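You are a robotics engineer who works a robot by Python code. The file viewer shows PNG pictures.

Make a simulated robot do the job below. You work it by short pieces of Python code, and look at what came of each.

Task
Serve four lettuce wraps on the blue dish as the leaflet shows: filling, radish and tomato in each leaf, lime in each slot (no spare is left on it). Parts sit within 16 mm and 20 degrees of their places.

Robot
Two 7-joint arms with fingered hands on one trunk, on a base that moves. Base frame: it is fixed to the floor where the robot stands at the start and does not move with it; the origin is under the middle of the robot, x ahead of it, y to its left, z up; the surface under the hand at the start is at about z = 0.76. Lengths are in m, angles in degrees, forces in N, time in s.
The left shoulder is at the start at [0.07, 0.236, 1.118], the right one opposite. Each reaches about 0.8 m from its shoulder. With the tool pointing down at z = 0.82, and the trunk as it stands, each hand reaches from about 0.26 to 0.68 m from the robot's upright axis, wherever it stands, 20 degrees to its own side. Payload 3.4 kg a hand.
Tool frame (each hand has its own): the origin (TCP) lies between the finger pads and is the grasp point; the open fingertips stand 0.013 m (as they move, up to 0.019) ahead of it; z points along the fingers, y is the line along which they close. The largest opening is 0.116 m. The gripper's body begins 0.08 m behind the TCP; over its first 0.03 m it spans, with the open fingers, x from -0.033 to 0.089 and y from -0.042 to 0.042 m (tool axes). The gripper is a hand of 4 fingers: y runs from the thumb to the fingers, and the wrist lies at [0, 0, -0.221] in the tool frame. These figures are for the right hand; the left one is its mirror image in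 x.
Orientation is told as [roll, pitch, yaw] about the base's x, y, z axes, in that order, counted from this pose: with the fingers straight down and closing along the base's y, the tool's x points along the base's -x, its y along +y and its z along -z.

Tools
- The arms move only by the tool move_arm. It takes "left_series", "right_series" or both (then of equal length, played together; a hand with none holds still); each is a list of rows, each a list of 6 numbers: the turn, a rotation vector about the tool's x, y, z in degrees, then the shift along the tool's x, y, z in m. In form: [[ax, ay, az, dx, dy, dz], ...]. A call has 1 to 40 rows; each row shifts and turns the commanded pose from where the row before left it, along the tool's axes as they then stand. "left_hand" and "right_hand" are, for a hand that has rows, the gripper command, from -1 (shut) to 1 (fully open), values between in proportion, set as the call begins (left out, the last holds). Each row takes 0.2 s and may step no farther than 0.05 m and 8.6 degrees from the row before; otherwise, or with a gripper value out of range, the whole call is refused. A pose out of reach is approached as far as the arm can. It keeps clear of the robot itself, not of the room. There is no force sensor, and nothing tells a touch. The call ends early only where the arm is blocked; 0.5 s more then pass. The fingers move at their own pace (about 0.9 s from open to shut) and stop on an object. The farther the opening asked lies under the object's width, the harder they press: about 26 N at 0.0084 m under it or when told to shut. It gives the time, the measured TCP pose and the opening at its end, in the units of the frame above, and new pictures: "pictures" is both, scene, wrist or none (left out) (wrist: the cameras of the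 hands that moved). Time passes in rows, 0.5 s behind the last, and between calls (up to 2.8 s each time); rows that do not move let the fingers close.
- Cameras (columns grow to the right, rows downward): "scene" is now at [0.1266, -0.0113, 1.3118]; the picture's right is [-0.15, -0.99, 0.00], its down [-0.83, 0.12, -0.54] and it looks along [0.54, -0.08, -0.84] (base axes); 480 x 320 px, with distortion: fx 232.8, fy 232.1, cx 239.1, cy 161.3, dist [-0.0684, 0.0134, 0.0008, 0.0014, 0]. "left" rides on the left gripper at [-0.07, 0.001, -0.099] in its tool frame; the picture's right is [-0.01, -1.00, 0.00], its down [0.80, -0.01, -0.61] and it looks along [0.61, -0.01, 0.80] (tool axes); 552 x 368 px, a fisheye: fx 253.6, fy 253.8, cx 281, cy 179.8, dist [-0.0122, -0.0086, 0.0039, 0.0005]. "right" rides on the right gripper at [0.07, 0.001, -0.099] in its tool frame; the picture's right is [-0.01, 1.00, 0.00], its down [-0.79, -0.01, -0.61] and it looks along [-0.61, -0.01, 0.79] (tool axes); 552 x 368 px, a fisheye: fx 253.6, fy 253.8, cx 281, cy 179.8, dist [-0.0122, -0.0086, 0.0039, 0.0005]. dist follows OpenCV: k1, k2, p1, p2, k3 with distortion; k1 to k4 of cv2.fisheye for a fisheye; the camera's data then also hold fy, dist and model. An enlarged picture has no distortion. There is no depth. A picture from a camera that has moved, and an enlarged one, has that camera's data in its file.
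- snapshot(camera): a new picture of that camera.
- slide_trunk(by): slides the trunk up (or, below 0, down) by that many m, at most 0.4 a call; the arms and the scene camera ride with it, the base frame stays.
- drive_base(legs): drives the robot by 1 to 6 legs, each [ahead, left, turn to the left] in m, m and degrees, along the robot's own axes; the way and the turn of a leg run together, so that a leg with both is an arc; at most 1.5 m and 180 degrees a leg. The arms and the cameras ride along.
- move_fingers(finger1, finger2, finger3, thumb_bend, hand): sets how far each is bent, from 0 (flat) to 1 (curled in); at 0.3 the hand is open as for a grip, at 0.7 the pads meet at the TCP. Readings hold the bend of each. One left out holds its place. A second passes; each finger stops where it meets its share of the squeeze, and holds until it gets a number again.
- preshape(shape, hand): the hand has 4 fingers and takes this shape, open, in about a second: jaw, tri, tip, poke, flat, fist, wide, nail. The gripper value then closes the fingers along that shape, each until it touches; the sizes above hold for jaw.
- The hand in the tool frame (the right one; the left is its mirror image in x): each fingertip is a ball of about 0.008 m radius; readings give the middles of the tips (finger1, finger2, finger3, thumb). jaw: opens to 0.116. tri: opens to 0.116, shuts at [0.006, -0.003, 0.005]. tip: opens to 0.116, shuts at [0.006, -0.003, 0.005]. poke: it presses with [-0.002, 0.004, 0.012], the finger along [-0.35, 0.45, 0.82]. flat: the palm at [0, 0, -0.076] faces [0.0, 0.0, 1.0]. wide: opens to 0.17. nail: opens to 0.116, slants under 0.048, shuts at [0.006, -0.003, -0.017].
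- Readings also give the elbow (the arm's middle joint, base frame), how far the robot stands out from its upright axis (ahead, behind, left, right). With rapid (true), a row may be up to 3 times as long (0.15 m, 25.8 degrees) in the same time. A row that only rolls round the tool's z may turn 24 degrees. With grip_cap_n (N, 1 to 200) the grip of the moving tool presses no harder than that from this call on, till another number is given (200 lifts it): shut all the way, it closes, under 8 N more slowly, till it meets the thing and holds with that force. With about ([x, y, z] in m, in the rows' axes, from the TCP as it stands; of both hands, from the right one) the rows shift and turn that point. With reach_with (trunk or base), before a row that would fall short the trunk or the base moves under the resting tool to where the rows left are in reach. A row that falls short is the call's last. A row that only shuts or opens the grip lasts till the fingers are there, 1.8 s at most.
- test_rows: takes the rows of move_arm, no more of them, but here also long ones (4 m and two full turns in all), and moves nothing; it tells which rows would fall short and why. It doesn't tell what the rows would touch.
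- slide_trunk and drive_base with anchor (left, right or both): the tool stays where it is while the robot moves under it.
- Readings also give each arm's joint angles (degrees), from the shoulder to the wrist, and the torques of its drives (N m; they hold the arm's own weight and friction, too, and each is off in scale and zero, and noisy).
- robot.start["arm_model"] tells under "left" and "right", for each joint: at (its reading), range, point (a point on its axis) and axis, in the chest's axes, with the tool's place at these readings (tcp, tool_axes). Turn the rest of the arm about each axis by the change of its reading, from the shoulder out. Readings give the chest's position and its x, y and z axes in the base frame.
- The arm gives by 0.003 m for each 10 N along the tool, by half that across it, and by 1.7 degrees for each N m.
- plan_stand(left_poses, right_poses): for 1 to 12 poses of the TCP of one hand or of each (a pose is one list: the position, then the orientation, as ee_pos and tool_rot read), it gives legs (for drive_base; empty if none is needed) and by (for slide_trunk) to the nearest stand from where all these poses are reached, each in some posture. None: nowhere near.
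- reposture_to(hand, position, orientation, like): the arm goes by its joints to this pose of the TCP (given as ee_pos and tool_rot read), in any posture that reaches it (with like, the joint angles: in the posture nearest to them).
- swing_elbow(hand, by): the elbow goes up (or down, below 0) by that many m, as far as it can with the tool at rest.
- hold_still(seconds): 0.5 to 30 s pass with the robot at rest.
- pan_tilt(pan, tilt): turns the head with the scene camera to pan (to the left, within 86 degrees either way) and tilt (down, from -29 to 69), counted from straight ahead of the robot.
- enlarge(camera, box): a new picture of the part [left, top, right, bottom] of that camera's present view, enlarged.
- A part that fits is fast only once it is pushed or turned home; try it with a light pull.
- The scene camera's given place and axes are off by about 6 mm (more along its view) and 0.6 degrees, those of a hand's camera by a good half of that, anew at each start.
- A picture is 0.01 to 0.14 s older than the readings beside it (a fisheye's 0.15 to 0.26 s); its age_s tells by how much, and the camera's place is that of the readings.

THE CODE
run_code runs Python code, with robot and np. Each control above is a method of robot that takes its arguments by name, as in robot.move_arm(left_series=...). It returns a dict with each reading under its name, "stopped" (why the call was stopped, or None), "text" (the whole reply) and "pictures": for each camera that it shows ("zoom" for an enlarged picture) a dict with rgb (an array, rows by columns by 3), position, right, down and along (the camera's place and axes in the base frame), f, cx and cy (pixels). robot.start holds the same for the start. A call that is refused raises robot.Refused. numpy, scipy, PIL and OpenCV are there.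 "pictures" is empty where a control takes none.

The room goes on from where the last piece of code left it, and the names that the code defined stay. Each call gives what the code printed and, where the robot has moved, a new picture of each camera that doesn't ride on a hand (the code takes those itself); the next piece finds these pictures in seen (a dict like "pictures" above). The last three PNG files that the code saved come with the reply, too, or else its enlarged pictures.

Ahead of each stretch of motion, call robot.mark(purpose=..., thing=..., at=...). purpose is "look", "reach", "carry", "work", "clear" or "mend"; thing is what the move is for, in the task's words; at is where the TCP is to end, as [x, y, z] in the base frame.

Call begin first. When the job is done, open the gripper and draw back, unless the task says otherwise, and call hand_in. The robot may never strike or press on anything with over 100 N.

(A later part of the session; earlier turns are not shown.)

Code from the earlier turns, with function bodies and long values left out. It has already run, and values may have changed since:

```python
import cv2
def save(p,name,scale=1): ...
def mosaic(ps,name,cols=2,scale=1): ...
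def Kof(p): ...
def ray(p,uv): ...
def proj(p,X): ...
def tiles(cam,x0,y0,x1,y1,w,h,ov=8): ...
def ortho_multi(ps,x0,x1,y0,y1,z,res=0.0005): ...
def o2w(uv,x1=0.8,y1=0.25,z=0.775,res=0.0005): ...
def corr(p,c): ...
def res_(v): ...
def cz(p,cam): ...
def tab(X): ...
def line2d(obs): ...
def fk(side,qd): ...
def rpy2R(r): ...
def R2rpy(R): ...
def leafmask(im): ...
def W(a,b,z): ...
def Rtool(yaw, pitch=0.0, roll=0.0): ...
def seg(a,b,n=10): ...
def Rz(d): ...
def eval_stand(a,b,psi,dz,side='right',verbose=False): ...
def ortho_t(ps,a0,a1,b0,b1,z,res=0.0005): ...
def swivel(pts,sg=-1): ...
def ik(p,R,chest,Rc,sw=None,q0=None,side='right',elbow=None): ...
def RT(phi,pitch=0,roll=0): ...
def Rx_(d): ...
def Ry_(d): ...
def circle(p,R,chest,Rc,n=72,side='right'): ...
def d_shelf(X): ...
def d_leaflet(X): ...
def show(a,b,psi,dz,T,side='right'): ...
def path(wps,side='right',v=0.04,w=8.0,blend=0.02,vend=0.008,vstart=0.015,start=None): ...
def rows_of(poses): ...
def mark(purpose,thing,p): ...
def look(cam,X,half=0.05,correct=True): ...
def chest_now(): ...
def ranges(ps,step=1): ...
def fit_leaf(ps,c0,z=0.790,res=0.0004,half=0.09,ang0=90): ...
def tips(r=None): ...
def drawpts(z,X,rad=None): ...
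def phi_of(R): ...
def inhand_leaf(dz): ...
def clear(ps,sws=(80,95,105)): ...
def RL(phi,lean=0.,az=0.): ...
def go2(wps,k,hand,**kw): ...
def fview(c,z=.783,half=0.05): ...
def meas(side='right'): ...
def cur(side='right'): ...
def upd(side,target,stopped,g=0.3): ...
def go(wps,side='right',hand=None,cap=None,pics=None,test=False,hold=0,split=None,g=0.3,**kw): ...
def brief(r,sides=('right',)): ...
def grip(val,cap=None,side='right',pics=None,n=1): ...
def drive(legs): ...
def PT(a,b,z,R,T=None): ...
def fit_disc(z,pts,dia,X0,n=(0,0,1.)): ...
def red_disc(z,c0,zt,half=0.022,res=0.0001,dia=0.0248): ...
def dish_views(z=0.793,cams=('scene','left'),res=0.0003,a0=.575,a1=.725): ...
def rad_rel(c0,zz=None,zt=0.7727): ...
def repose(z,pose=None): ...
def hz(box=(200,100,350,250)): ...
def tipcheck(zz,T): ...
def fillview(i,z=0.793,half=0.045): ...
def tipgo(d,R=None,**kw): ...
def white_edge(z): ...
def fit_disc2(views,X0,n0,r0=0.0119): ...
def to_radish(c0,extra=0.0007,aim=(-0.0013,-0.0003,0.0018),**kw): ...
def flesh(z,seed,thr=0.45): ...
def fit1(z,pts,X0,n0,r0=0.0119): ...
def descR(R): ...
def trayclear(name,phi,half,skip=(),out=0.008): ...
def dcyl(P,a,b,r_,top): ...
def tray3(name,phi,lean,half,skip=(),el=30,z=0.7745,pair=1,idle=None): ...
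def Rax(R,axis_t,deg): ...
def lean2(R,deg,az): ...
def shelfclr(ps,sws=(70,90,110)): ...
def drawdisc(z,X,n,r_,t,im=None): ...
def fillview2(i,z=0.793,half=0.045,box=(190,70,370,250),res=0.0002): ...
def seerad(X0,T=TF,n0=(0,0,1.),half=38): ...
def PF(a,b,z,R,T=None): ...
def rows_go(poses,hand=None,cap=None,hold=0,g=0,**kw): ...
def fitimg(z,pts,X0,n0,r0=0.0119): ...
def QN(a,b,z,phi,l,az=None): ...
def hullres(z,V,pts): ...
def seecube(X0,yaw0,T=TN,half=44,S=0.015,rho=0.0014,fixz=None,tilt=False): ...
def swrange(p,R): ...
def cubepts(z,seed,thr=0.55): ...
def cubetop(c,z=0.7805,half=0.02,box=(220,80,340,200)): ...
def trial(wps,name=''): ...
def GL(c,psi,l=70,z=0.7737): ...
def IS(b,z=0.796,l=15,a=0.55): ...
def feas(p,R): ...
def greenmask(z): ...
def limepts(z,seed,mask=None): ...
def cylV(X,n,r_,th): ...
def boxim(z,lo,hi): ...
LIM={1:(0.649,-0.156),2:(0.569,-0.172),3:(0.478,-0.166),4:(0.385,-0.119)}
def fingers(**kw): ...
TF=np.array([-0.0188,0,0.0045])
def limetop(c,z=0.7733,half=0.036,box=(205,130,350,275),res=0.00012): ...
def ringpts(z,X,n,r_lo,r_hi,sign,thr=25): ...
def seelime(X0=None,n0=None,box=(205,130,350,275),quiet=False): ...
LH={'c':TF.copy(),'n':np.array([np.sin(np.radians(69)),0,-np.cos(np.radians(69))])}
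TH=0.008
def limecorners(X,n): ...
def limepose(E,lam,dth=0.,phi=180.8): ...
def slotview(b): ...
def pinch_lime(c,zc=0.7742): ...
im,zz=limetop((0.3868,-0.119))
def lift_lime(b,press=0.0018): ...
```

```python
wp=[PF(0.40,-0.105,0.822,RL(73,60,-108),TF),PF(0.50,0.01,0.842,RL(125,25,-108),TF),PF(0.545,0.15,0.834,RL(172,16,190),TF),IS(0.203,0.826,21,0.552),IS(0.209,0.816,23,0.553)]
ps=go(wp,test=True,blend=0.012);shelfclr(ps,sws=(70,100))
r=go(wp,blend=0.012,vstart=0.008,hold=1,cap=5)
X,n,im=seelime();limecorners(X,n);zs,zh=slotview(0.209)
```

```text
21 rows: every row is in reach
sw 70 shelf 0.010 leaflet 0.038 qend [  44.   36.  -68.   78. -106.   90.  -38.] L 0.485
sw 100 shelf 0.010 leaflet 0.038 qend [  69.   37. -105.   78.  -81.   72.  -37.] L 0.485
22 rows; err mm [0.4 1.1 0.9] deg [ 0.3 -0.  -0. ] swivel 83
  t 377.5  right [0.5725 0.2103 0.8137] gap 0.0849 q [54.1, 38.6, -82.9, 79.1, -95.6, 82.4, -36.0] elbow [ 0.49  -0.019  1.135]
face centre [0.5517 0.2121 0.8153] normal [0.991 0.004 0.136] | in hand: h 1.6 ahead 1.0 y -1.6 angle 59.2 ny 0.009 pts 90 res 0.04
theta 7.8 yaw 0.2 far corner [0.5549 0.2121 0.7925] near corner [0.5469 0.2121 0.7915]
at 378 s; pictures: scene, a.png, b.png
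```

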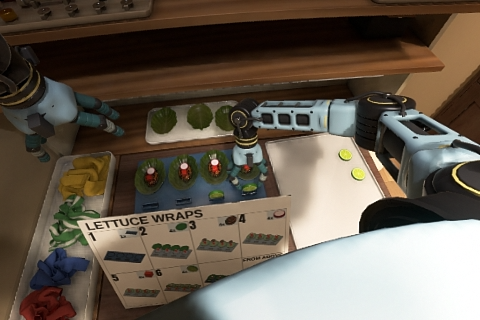

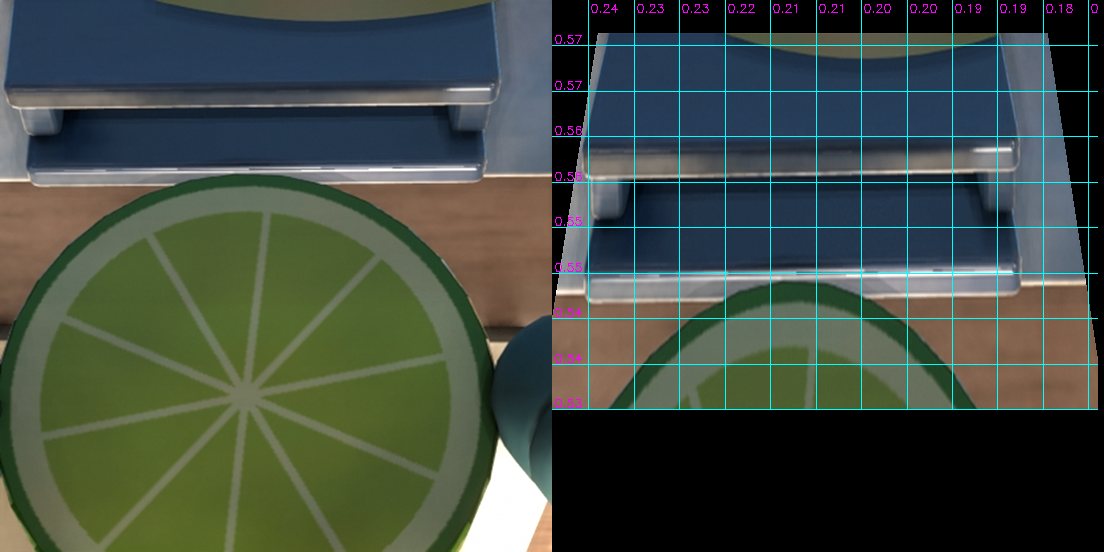

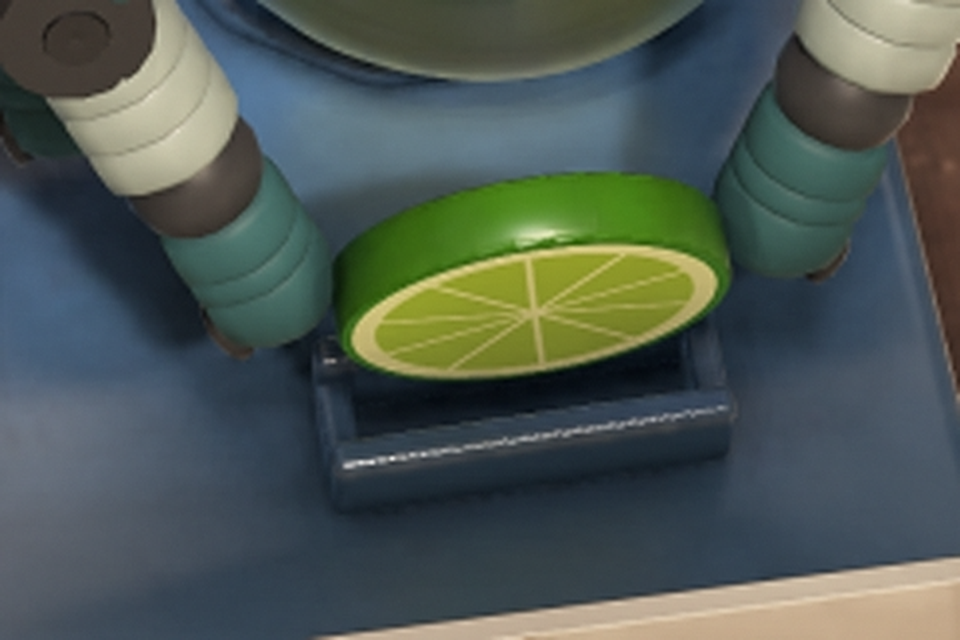

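```python
pc,Rc_=cur()
poses=[(pc+W(-0.0008,-0.0005,-0.003),Rc_),(pc+W(-0.0009,-0.0006,-0.0062),Rc_),(pc+W(-0.0007,-0.0006,-0.009),Rc_),(pc+W(-0.0004,-0.0006,-0.0115),Rc_)]
r=rows_go(poses,cap=3,hold=1)
X,n,im=seelime();limecorners(X,n);zs,zh=slotview(0.209)
```

```text
5 rows; err mm [-0.2 -0.6  0.8]
  t 378.8  right [0.5716 0.2084 0.8024] gap 0.0849 q [53.2, 37.6, -83.3, 77.1, -96.0, 81.2, -36.9] elbow [ 0.49  -0.014  1.13 ]
face centre [0.5508 0.2102 0.804 ] normal [0.99  0.004 0.137] | in hand: h 1.6 ahead 1.0 y -1.6 angle 59.0 ny 0.006 pts 78 res 0.04
theta 7.9 yaw 0.2 far corner [0.5539 0.2102 0.7813] near corner [0.546  0.2102 0.7802]
at 379 s; pictures: scene, a.png, b.png
```

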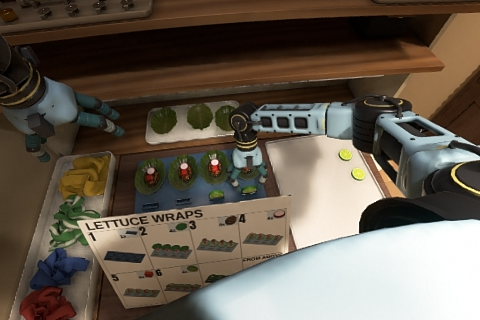

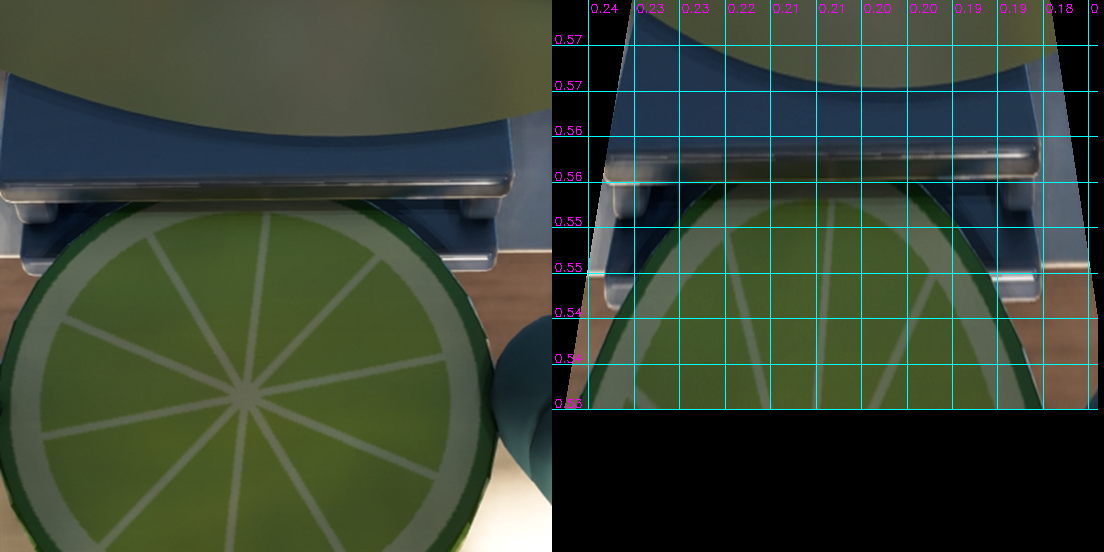

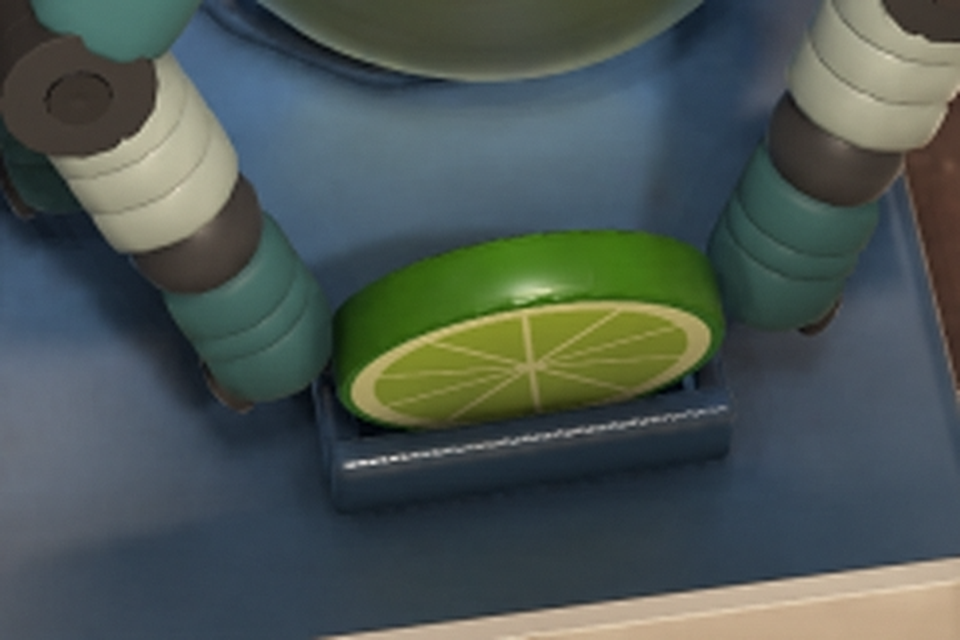

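```python
def finish_lime(b,da=0.002,dz=0.0072):
    pc,Rc_=cur();t=tab(pc+Rc_@TF)
    r=go([IS(t[1],t[2]-dz,19,t[0]+da)],v=0.004,w=2.7,vstart=0.003,vend=0.002,cap=8,g=0)
    print(tab(tips()).round(4),r['right_joint torques'])
    mark('clear','lime',cur()[0]+[0,0,0.04])
    r=fingers(finger2=0.505,finger3=0.505)
    p,R=meas();X,n,im=seelime(p+R@TF+W(-0.0005,0,-0.002),W(1,0.014,0.03));limecorners(X,n);slotview(b)
finish_lime(0.209,da=0.0022)
pc,Rc_=cur();t=tab(pc+Rc_@TF)
for psi in (-85,-92,-100):
    wp=[IS(t[1],0.834,17,t[0]),PF(0.555,0.08,0.84,RL(150,12,-130),TF),PF(0.572,-0.14,0.808,RL(psi+182,63,psi),TF),GL(LIM[2],psi,69,0.785),GL(LIM[2],psi,69)]
    ps=go(wp,test=True,blend=0.012);shelfclr(ps,sws=(110,130))
```

```text
2 rows; err mm [ 1.5  0.6 -0.9] deg [-0.1  0.2  0. ] swivel 83
  t 379.7  right [0.5756 0.2096 0.7948] gap 0.0849 q [52.8, 38.8, -84.2, 80.3, -99.7, 78.3, -34.2] elbow [ 0.488 -0.022  1.132]
[[0.5924 0.1596 0.7847]
 [0.5568 0.1795 0.7963]
 [0.556  0.2393 0.7961]
 [0.591  0.2596 0.7848]] [11.0, 1.88, 5.17, 2.48, 0.21, 0.05, -0.03]
t 380.6  fingers [0.41, 0.5, 0.5, 0.42] [[0.0185, 0.0502, 0.0043], [-0.0194, 0.0375, 0.0049], [-0.0186, -0.0366, 0.0054], [0.0185, -0.0498, 0.0041]] 0.0849
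face centre [0.5567 0.2093 0.7947] normal [1.    0.013 0.002] | in hand: h -0.7 ahead 1.4 y -0.7 angle 70.7 ny 0.001 pts 58 res 0.17
theta 0.1 yaw 0.7 far corner [0.5568 0.2093 0.7717] near corner [0.5488 0.2092 0.7717]
19 rows: every row is in reach
sw 110 shelf 0.015 leaflet 0.093 qend [  34.   54.  -90.   77. -159.  100.   65.] L 0.487
sw 130 shelf 0.015 leaflet 0.093 qend [  54.   51. -122.   77. -142.   94.   75.] L 0.487
20 rows: every row is in reach
sw 110 shelf 0.014 leaflet 0.101 qend [  37.   52.  -92.   71. -152.  100.   66.] L 0.502
sw 130 shelf 0.014 leaflet 0.102 qend [  55.   48. -122.   71. -134.   94.   75.] L 0.502
20 rows: every row is in reach
sw 110 shelf 0.015 leaflet 0.110 qend [  40.   48.  -93.   64. -144.  101.   66.] L 0.520
sw 130 shelf 0.015 leaflet 0.111 qend [  55.   45. -121.   64. -126.   94.   73.] L 0.520
at 381 s; pictures: scene, a.png, b.png
```

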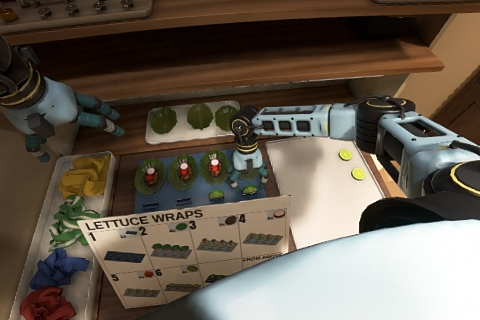

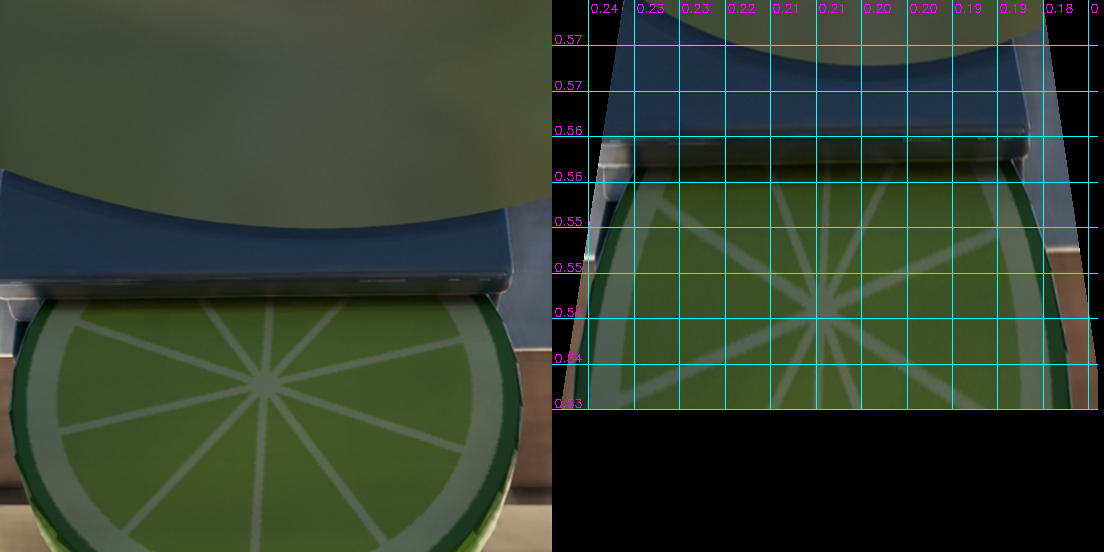

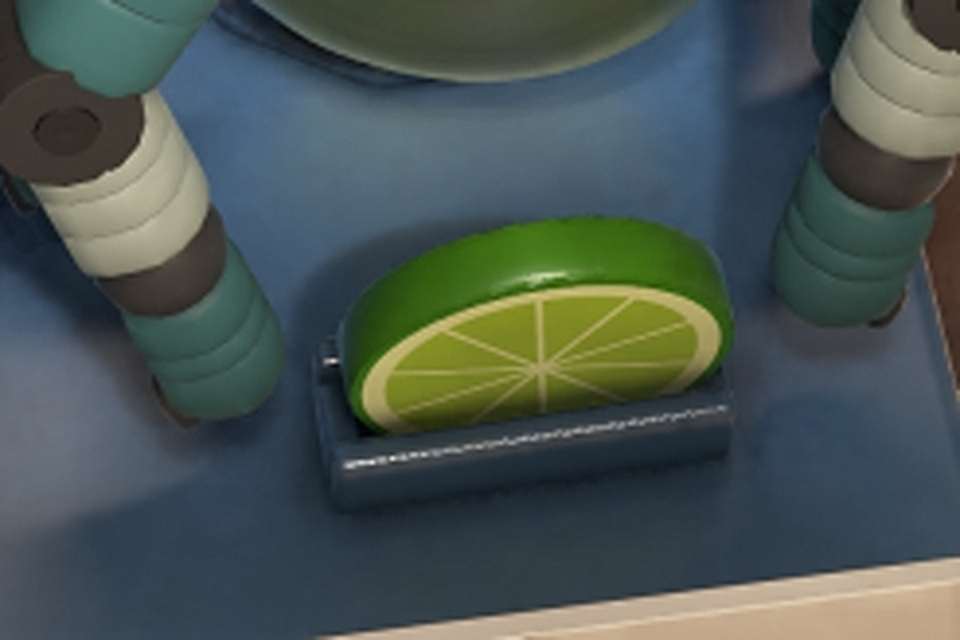

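```python
psi=-90
wp=[IS(t[1],0.834,17,t[0]),PF(0.555,0.08,0.84,RL(150,12,-130),TF),PF(0.570,-0.145,0.808,RL(psi+182,63,psi),TF),GL(LIM[2],psi,69,0.785)]
mark('reach','lime',GL(LIM[2],psi,69)[0])
r=go(wp,blend=0.012,vstart=0.006,hold=1,cap=10)
im,zz=limetop(LIM[2]);w=repose(robot.snapshot(camera='right')['pictures']['right'])
mosaic([zz,im,w],'a.png',cols=3);print(tab(tips()).round(4),r['right_joint torques'])
```

```text
21 rows; err mm [-0.4 -0.9 -0.2] deg [0.  0.2 0. ] swivel 115
  t 385.3  right [ 0.5686 -0.1754  0.804 ] gap 0.0849 q [42.1, 55.1, -99.5, 77.7, -149.3, 100.7, 68.0] elbow [ 0.441 -0.097  1.131]
[[ 0.5184 -0.1861  0.8199]
 [ 0.531  -0.173   0.7843]
 [ 0.6051 -0.1737  0.7846]
 [ 0.6184 -0.1858  0.8196]] [8.0, 6.04, 2.93, 0.91, -0.25, 0.69, -0.01]
at 385 s; pictures: scene, a.png
```

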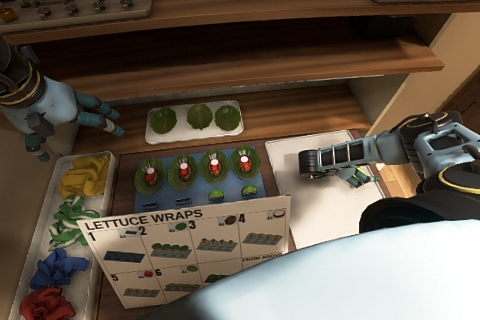

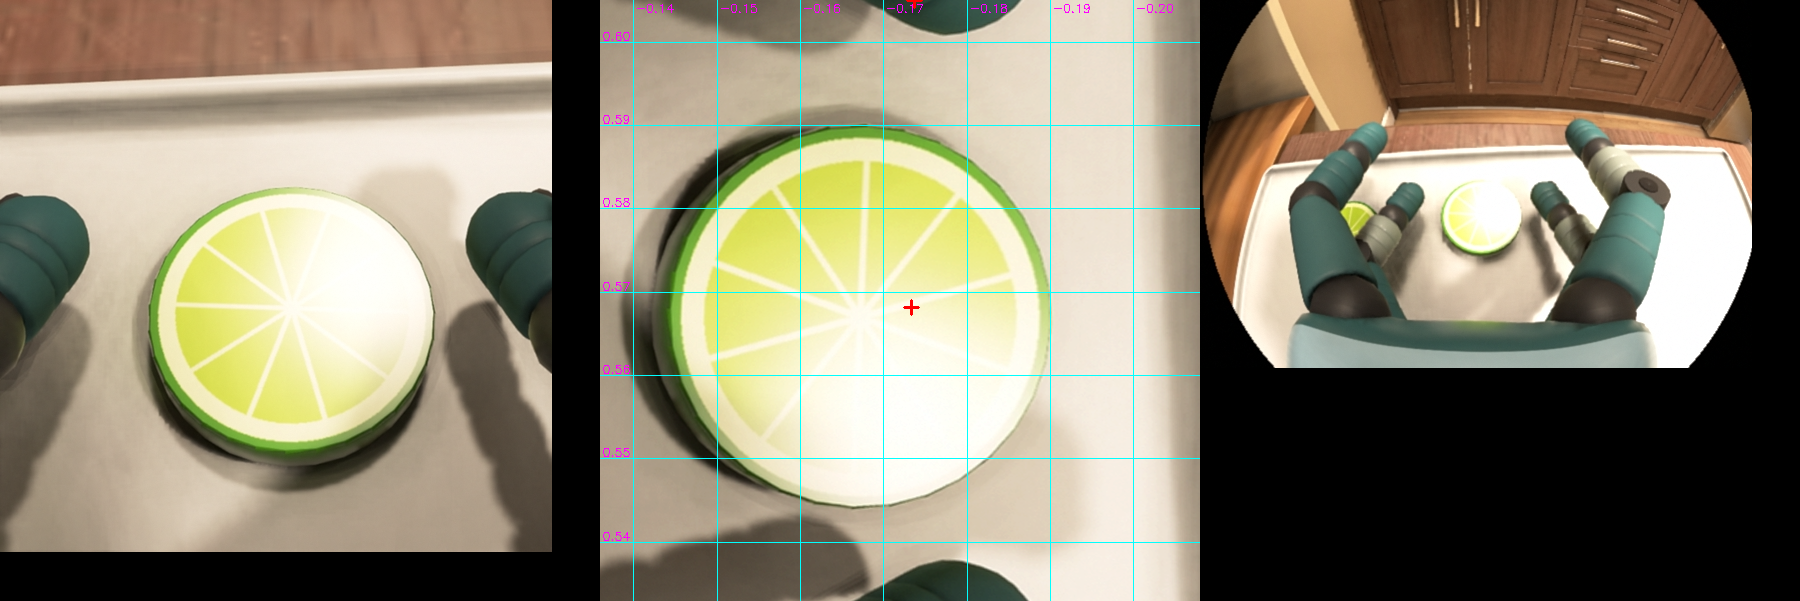

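```python
LIM[2]=(0.567,-0.1672)
pinch_lime(LIM[2],zc=0.7740)
```

```text
3 rows; err mm [-1.1 -0.4 -1.2] deg [0.  0.1 0. ] swivel 117
  t 386.5  right [ 0.5662 -0.1692  0.792 ] gap 0.0849 q [44.4, 52.1, -104.6, 74.9, -146.2, 99.1, 70.3] elbow [ 0.445 -0.086  1.128]
wrist torque [8.05, 4.14, 2.88, 0.29, -0.17, 0.5, -0.04] [[ 0.5287 -0.1668  0.7722]
 [ 0.6028 -0.1675  0.7726]]
t 387.9  fingers [0.41, 0.55, 0.55, 0.42] [[0.0185, 0.0502, 0.0043], [-0.0197, 0.0299, 0.0046], [-0.0191, -0.0295, 0.0031], [0.0185, -0.0498, 0.0041]] 0.0849
[[ 0.5162 -0.1798  0.8078]
 [ 0.5363 -0.1662  0.772 ]
 [ 0.5957 -0.1649  0.7728]
 [ 0.6162 -0.1793  0.8075]] [8.0, 5.17, 2.54, 0.51, -0.22, 0.67, 0.04]
at 388 s; pictures: scene, a.png
```

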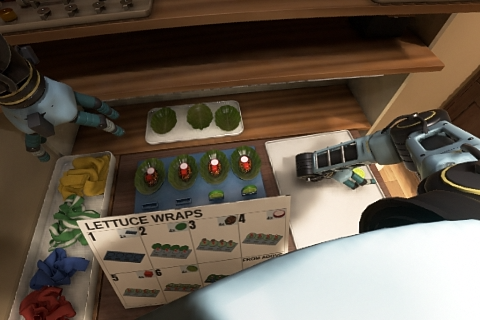

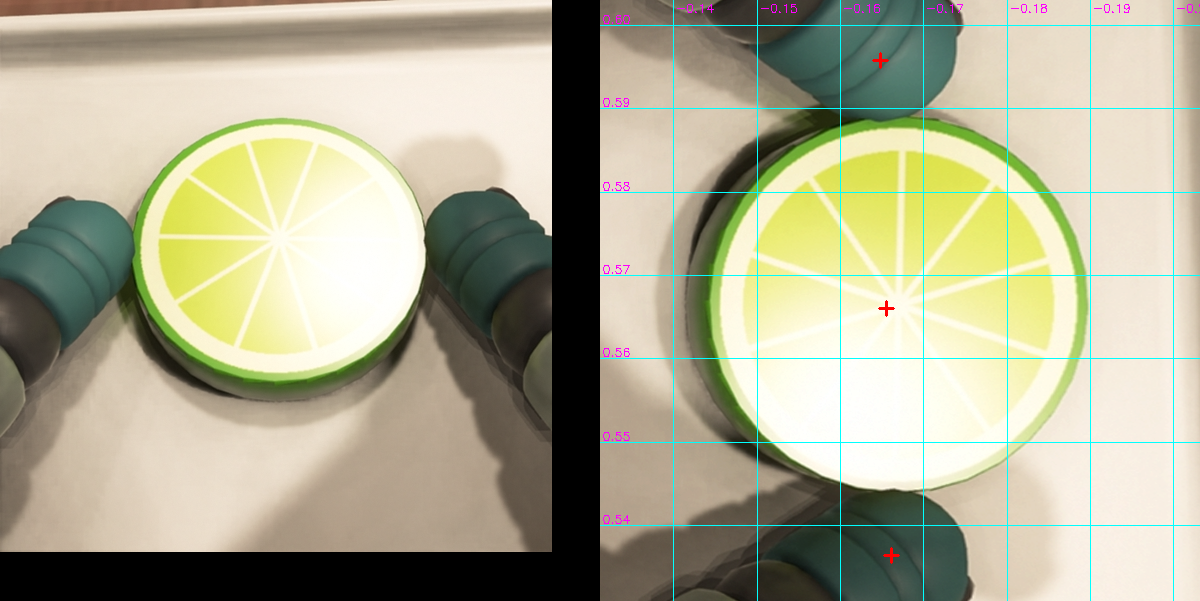

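```python
def lift_lime(b,press=0.0018,cap=3.5):
    pc,Rc_=cur()
    mark('carry','lime',IS(b)[0])
    poses=[(pc+[0,0,dz],Rc_) for dz in (-press/2,-press,-press,0.001,0.005,0.012,0.020)]
    r=rows_go(poses,cap=cap,hold=1,g=0.3);print(r['right_fingertips'],r['right_joint torques'])
    LH.update(c=TF.copy(),n=np.array([np.sin(np.radians(69)),0,-np.cos(np.radians(69))]))
    X,n,im=seelime();save({'rgb':im},'a.png')
lift_lime(0.519,press=0.0017)
```

```text
8 rows; err mm [0.6 0.2 0. ]
  t 389.9  right [ 0.5678 -0.1685  0.8132] gap 0.0849 q [46.3, 55.5, -104.3, 80.4, -146.5, 101.6, 69.7] elbow [ 0.445 -0.1    1.137]
[[0.0185, 0.0502, 0.0043], [-0.0197, 0.0299, 0.0046], [-0.0191, -0.0295, 0.0031], [0.0185, -0.0498, 0.0041]] [8.14, 5.21, 2.86, 0.29, -0.21, 0.88, 0.03]
face centre [ 0.5678 -0.1654  0.7958] normal [-0.05  -0.006  0.999] | in hand: h -2.1 ahead 0.3 y -0.2 angle 69.2 ny 0.054 pts 83 res 0.40
at 390 s; pictures: scene, a.png
```

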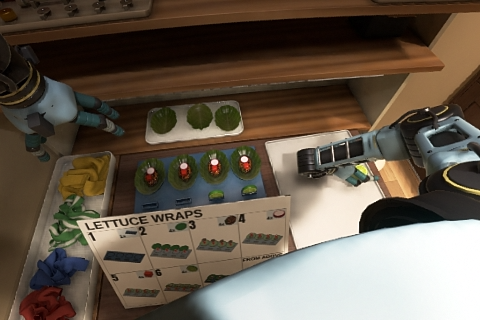

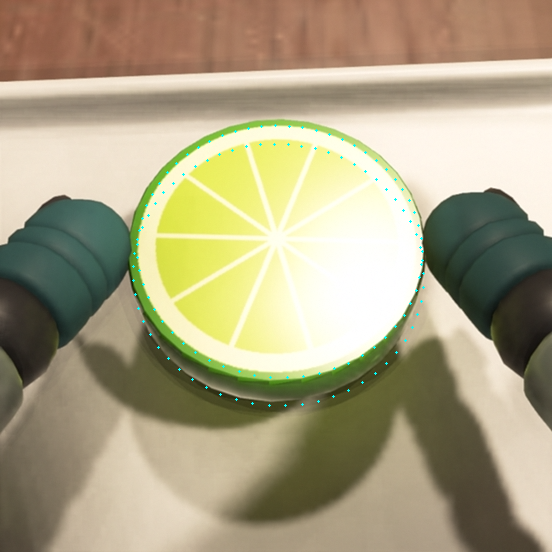

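```python
wp=[PF(0.56,-0.155,0.825,RL(92,58,-90),TF),PF(0.505,-0.07,0.843,RL(130,22,-105),TF)]
ps=go(wp,test=True,blend=0.012);shelfclr(ps,sws=(90,120))
r=go(wp,blend=0.012,vstart=0.01,vend=0.015,cap=3.5)
r=drive([[0,0,24]])
wp=[PF(0.565,0.20,0.853,RL(174,11,205),TF),IS(0.34,0.853,11,0.548),IS(0.48,0.842,15,0.548),IS(0.515,0.826,21,0.548),IS(0.519,0.816,23,0.549)]
ps=go(wp,test=True,blend=0.012);shelfclr(ps,sws=(45,70,100,125))
for p_,R_ in ps[:8]: print(tab(p_+R_@TF).round(3))
```

```text
11 rows: every row is in reach
sw 90 shelf 0.106 leaflet 0.126 qend [ -27.   72.   -5.  117. -132.   89.    8.] L 0.350
sw 120 shelf 0.106 leaflet 0.126 qend [ 120.   80. -165.  117. -117.   69.   22.] L 0.350
11 rows; err mm [0.5 0.6 0.5] deg [ 0.   0.1 -0. ] swivel 110
  t 393.2  right [ 0.5182 -0.0814  0.8517] gap 0.0849 q [54.6, 87.6, -96.1, 117.9, -121.6, 75.8, 17.7] elbow [ 0.375 -0.186  1.243]
[0.1719, 0.2549, 32.0] [0.1375 0.2767 1.2663]
  t 395.0  right [0.6308 0.1044 0.8502] gap 0.0849 q [54.6, 87.6, -96.1, 117.8, -121.6, 75.8, 17.7] elbow [ 0.541 -0.046  1.242]
15 rows: every row is in reach
sw 45 shelf 0.012 leaflet 0.029 qend [  47.   10.  -49.   47. -119.   90.  -27.] L 0.552
sw 70 shelf 0.012 leaflet 0.083 qend [ 56.  15. -74.  47. -96.  81. -24.] L 0.552
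sw 100 shelf 0.011 leaflet 0.119 qend [  69.   15. -105.   47.  -68.   70.  -25.] L 0.552
sw 125 shelf 0.008 leaflet 0.124 qend [  79.   10. -130.   47.  -43.   62.  -31.] L 0.552
[0.614 0.11  0.842]
[0.607 0.123 0.844]
[0.597 0.142 0.846]
[0.584 0.165 0.849]
[0.571 0.188 0.852]
[0.562 0.221 0.853]
[0.558 0.26  0.853]
[0.553 0.299 0.853]
at 395 s; pictures: scene
```

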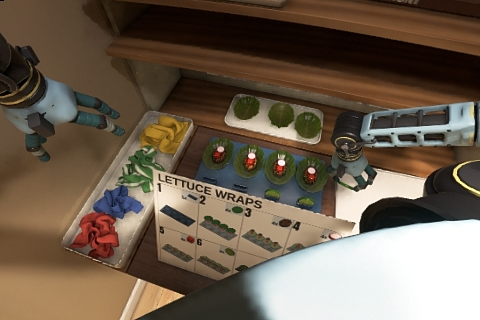

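```python
r=go(wp,blend=0.012,vstart=0.012,hold=1,cap=3.5)
X,n,im=seelime(n0=meas()[1]@np.array([np.sin(np.radians(58)),0,-np.cos(np.radians(58))]));limecorners(X,n);zs,zh=slotview(0.519);print(tab(zs['position']))
```

```text
17 rows; err mm [1.8 0.7 0.7] deg [ 0.  -0.  -0.3] swivel 80
  t 399.5  right [0.5699 0.5199 0.8135] gap 0.0849 q [60.3, 17.3, -84.4, 50.0, -87.6, 76.7, -21.9] elbow [0.556 0.251 1.133]
face centre [0.5507 0.5206 0.8149] normal [0.975 0.001 0.221] | in hand: h 0.5 ahead 2.6 y -1.1 angle 54.2 ny 0.007 pts 90 res 0.21
theta 12.8 yaw 0.1 far corner [0.5558 0.5206 0.7924] near corner [0.548  0.5206 0.7907]
[0.2422 0.3297 1.4513]
at 399 s; pictures: scene, a.png, b.png
```

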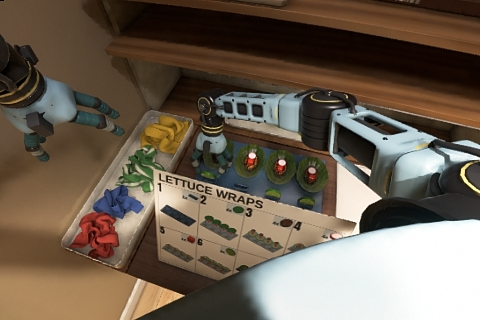

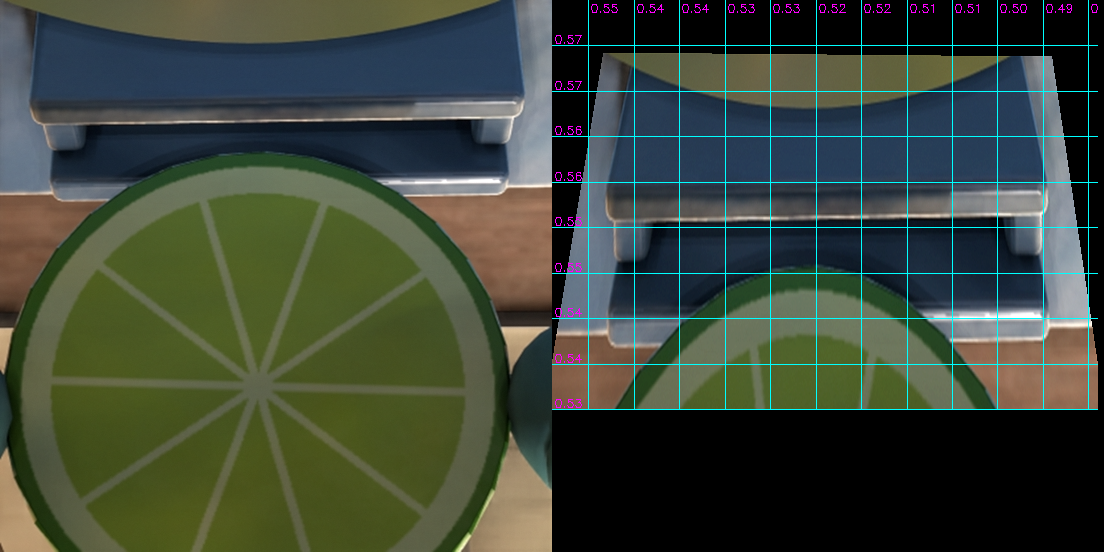

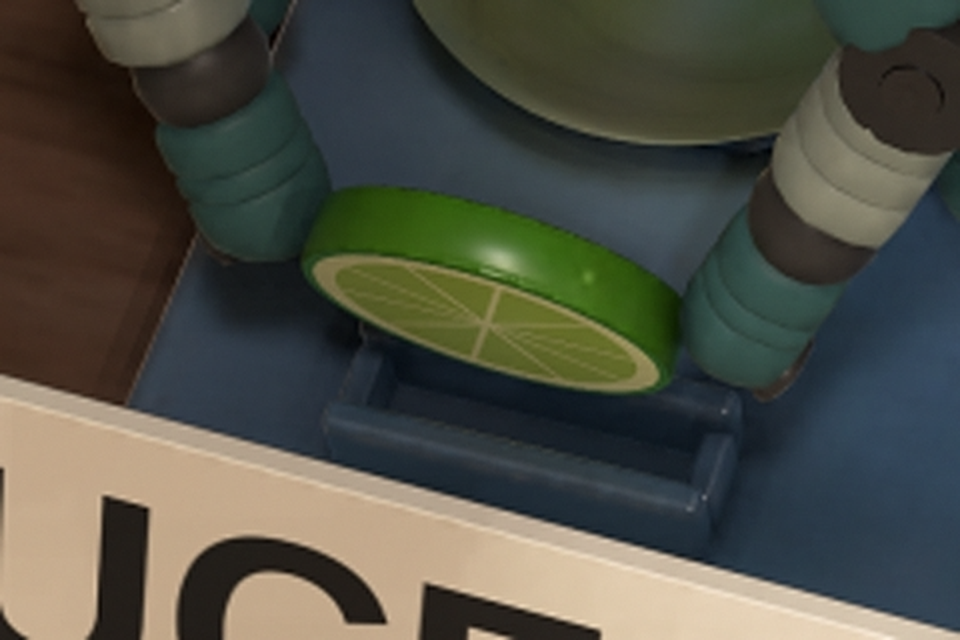

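```python
def slot2view(zs,zh,X,n,hub,s_near,h_near,s_far=None,h_far=None):
    duv=np.array(hub)/2-proj(zs,X-TH*n)
    def plane(z,pts): d=ray(z,np.array(pts,float));m=np.cross(d[0],d[1]);return m/np.linalg.norm(m),np.array(z['position'])
    for nm,s_,h_ in (('near',s_near,h_near),('far',s_far,h_far)):
        if s_ is None: continue
        (m1,o1),(m2,o2)=plane(zs,np.array(s_)/2-duv),plane(zh,h_);b=tab(X)[1]
        print(nm,tab(np.linalg.solve(np.array([m1,m2,W(0,1,0)]),[m1@o1,m2@o2,b])).round(4))
slot2view(zs,zh,X,n,(487,323),[(400,413),(690,484)],[(55,178),(505,174)],[(400,356),(725,424)],[(35,125),(520,118)])
big=cv2.resize(np.array(zs['rgb']).astype(np.uint8),None,fx=3,fy=3,interpolation=cv2.INTER_CUBIC)[380:880,400:1200]
big=np.clip(big.astype(float)*1.8,0,255).astype(np.uint8)
for q in [(400,413),(690,484),(400,356),(725,424),(487,323)]: cv2.drawMarker(big,(int(q[0]*1.5-400),int(q[1]*1.5-380)),(255,255,0),cv2.MARKER_CROSS,10,1)
X,n,im=seelime(X,n);limecorners(X,n)
mosaic([big,im],'a.png')
```

```text
near [0.5416 0.5206 0.7856]
far [0.55   0.5206 0.7847]
face centre [0.5506 0.5206 0.8149] normal [0.974 0.001 0.224] | in hand: h 0.5 ahead 2.6 y -1.1 angle 54.0 ny 0.008 pts 90 res 0.12
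theta 13.0 yaw 0.0 far corner [0.5558 0.5206 0.7924] near corner [0.548  0.5206 0.7906]
at 399 s; pictures: a.png
```

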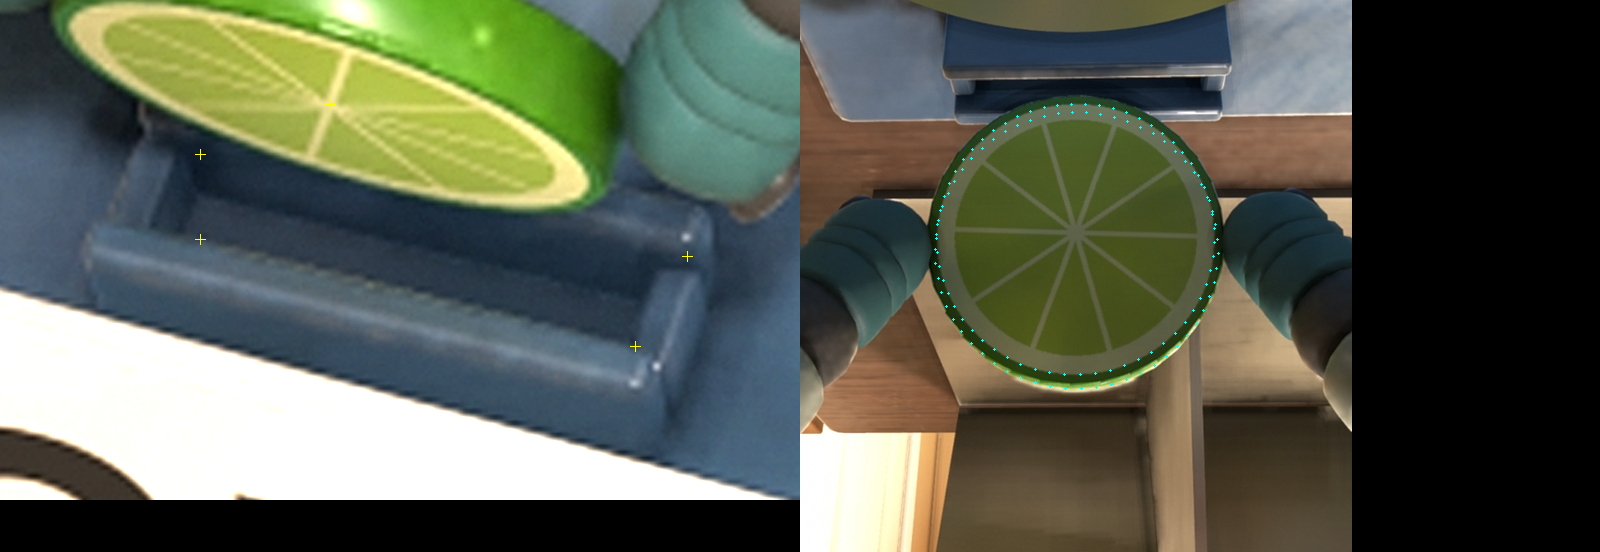

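```python
import inspect
X,n,im=seelime();limecorners(X,n);zs,zh=slotview(0.519);save({'rgb':im},'c.png')
print(tab(tips()).round(4), tab(cur()[0]+cur()[1]@TF), tab(meas()[0]+meas()[1]@TF))
for lam in (23,25,27,29):
    ps,th=limepose((0.546,0.519,0.7875),lam);print(lam,tab(ps[0]+ps[1]@TF).round(4),th)
```

```text
face centre [0.5507 0.5206 0.8149] normal [0.975 0.001 0.223] | in hand: h 0.5 ahead 2.6 y -1.1 angle 54.1 ny 0.008 pts 90 res 0.09
theta 12.9 yaw 0.1 far corner [0.5558 0.5206 0.7924] near corner [0.548  0.5206 0.7907]
[[0.5857 0.4699 0.8023]
 [0.5502 0.4899 0.817 ]
 [0.5509 0.5493 0.8181]
 [0.5849 0.5699 0.8025]] [0.5496 0.5192 0.8162] [0.5508 0.5198 0.8167]
23 [0.545  0.5181 0.8127] 12.894922269664393
25 [0.5458 0.5182 0.8127] 10.894982958046198
27 [0.5467 0.5182 0.8127] 8.895042836052154
29 [0.5476 0.5182 0.8126] 6.895102063116777
at 399 s; pictures: a.png, b.png, c.png
```

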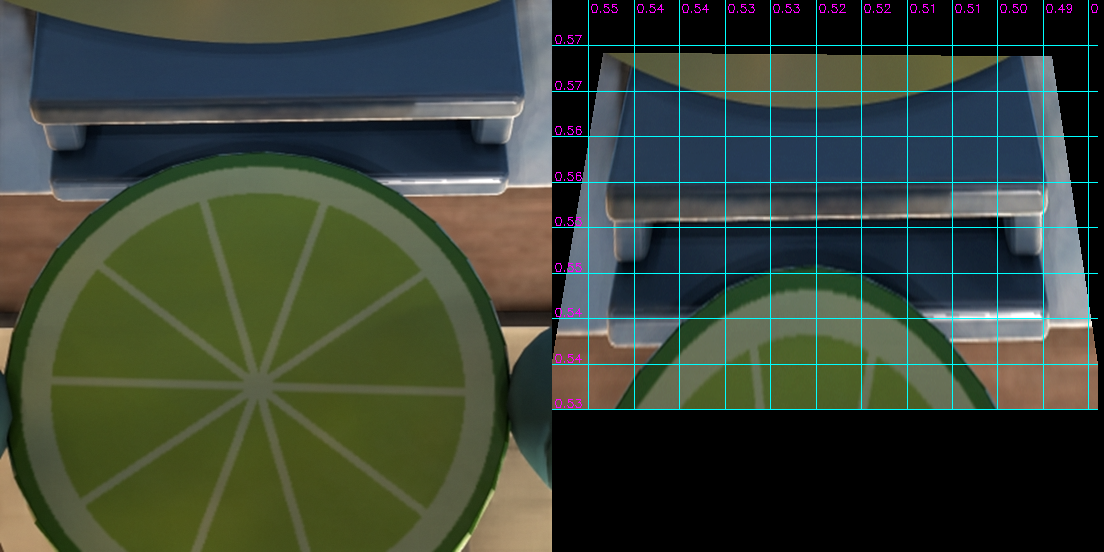

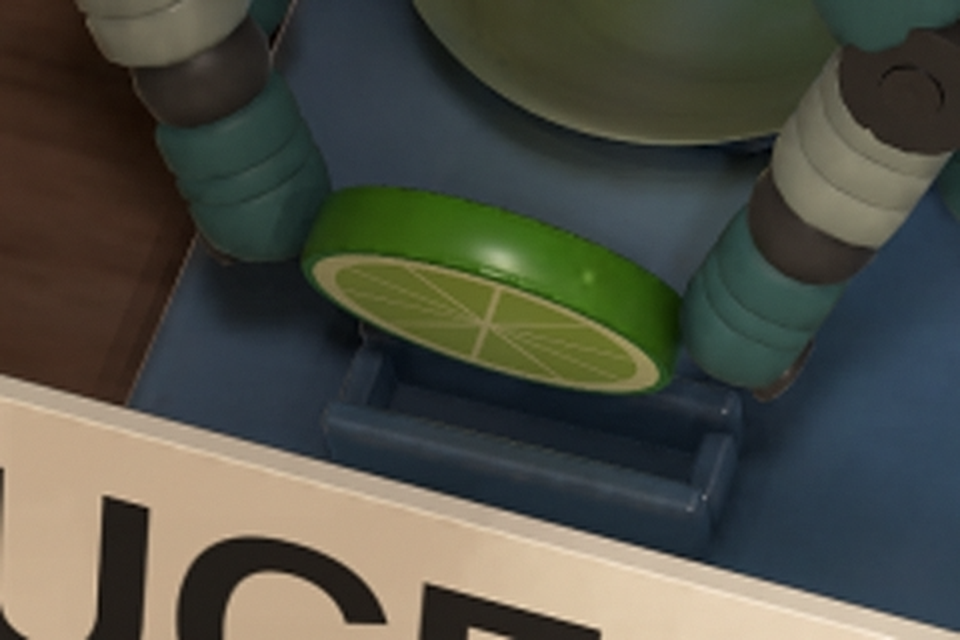

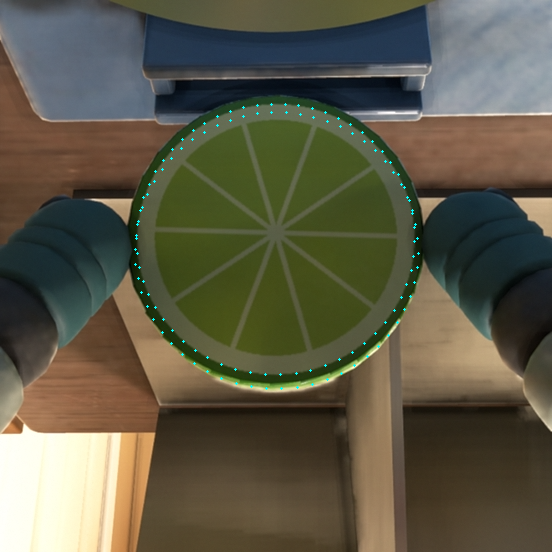

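```python
ps,th=limepose((0.5462,0.5189,0.7872),26.5);print(th)
off=meas()[0]-cur()[0];print(tab(off))
tgt=(ps[0]-off,ps[1])
shelfclr([cur(),tgt],(70,80,90))
pp=go([tgt],test=True,v=0.003,w=2.0,vstart=0.002,vend=0.002)
```

```text
9.395027933678591
[0.0013 0.0005 0.0005]
sw 70 shelf 0.015 leaflet 0.078 qend [ 56.  13. -74.  41. -93.  82. -28.] L 0.560
sw 80 shelf 0.014 leaflet 0.091 qend [ 60.  13. -84.  41. -84.  78. -28.] L 0.560
sw 90 shelf 0.013 leaflet 0.101 qend [ 64.  13. -94.  41. -74.  75. -29.] L 0.560
3 rows: every row is in reach
at 399 s; pictures: scene
```

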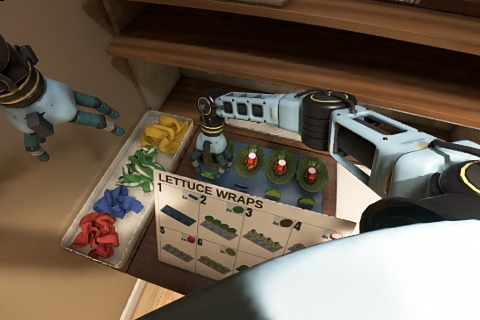

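```python
mark('carry','lime',IS(0.519,0.796,19,0.549)[0])
r=go([tgt],v=0.003,w=2.0,vstart=0.002,vend=0.002,cap=3.5,g=0)
X,n,im=seelime();limecorners(X,n);zs,zh=slotview(0.519)
```

```text
3 rows; err mm [2.3 1.4 2.3] deg [ 0.2 -0.2 -0.2] swivel 79
  t 400.4  right [0.5666 0.5192 0.8098] gap 0.0849 q [59.5, 15.1, -83.0, 44.5, -85.1, 78.3, -26.2] elbow [0.548 0.261 1.133]
face centre [0.5474 0.5199 0.8123] normal [0.985 0.005 0.171] | in hand: h 0.5 ahead 2.6 y -1.1 angle 53.9 ny 0.005 pts 90 res 0.07
theta 9.8 yaw 0.3 far corner [0.5513 0.5199 0.7896] near corner [0.5435 0.5199 0.7882]
at 400 s; pictures: scene, a.png, b.png
```

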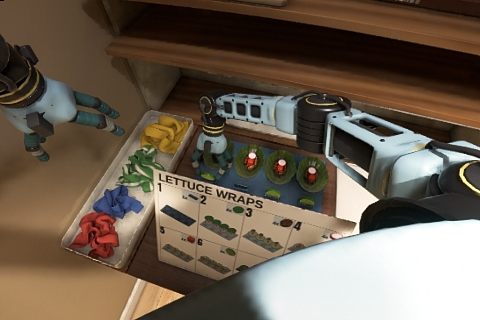

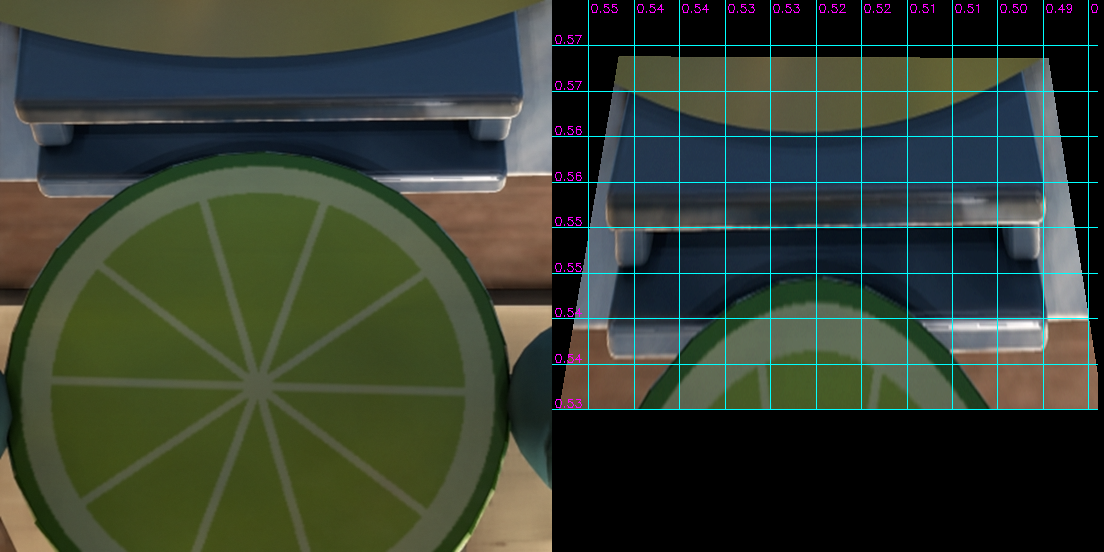

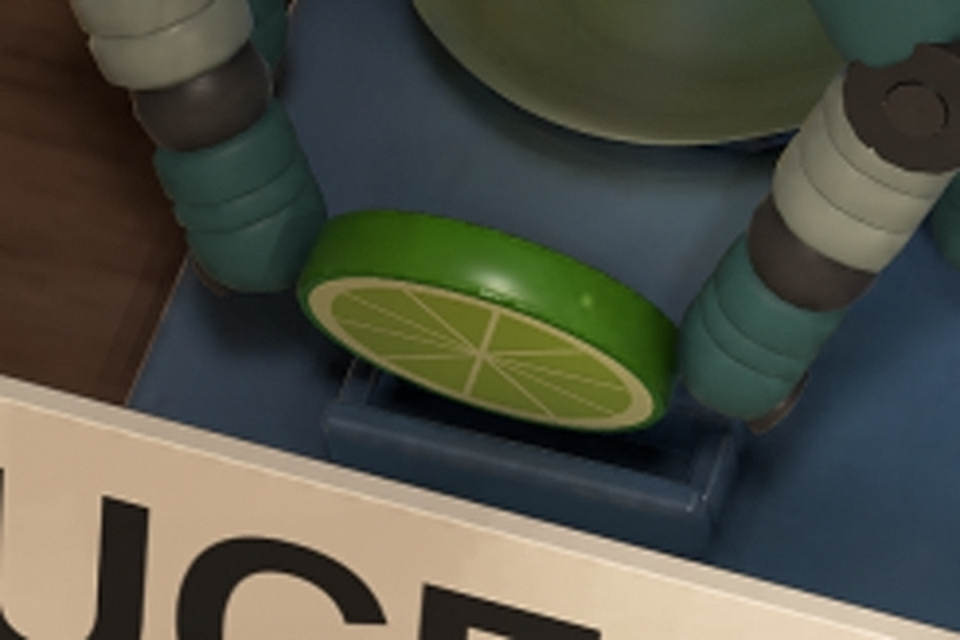

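```python
pc,Rc_=cur()
poses=[(pc+W(da,db,dz),Rc_) for da,db,dz in ((-0.0017,-0.0007,-0.0005),(-0.0024,-0.001,-0.002),(-0.0024,-0.001,-0.004),(-0.0021,-0.001,-0.0062),(-0.0018,-0.001,-0.0078))]
r=rows_go(poses,cap=3.5,hold=1)
X,n,im=seelime();limecorners(X,n);zs,zh=slotview(0.519)
```

```text
6 rows; err mm [ 0.8 -0.7  1.9]
  t 401.7  right [0.5632 0.5161 0.8016] gap 0.0849 q [58.7, 14.5, -83.2, 43.3, -85.2, 77.5, -27.0] elbow [0.547 0.262 1.125]
face centre [0.545  0.5174 0.8086] normal [ 1.     0.004 -0.031] | in hand: h -0.8 ahead -1.8 y -1.7 angle 65.5 ny 0.006 pts 89 res 0.08
theta -1.8 yaw 0.2 far corner [0.5443 0.5174 0.7856] near corner [0.5363 0.5174 0.7858]
at 402 s; pictures: scene, a.png, b.png
```

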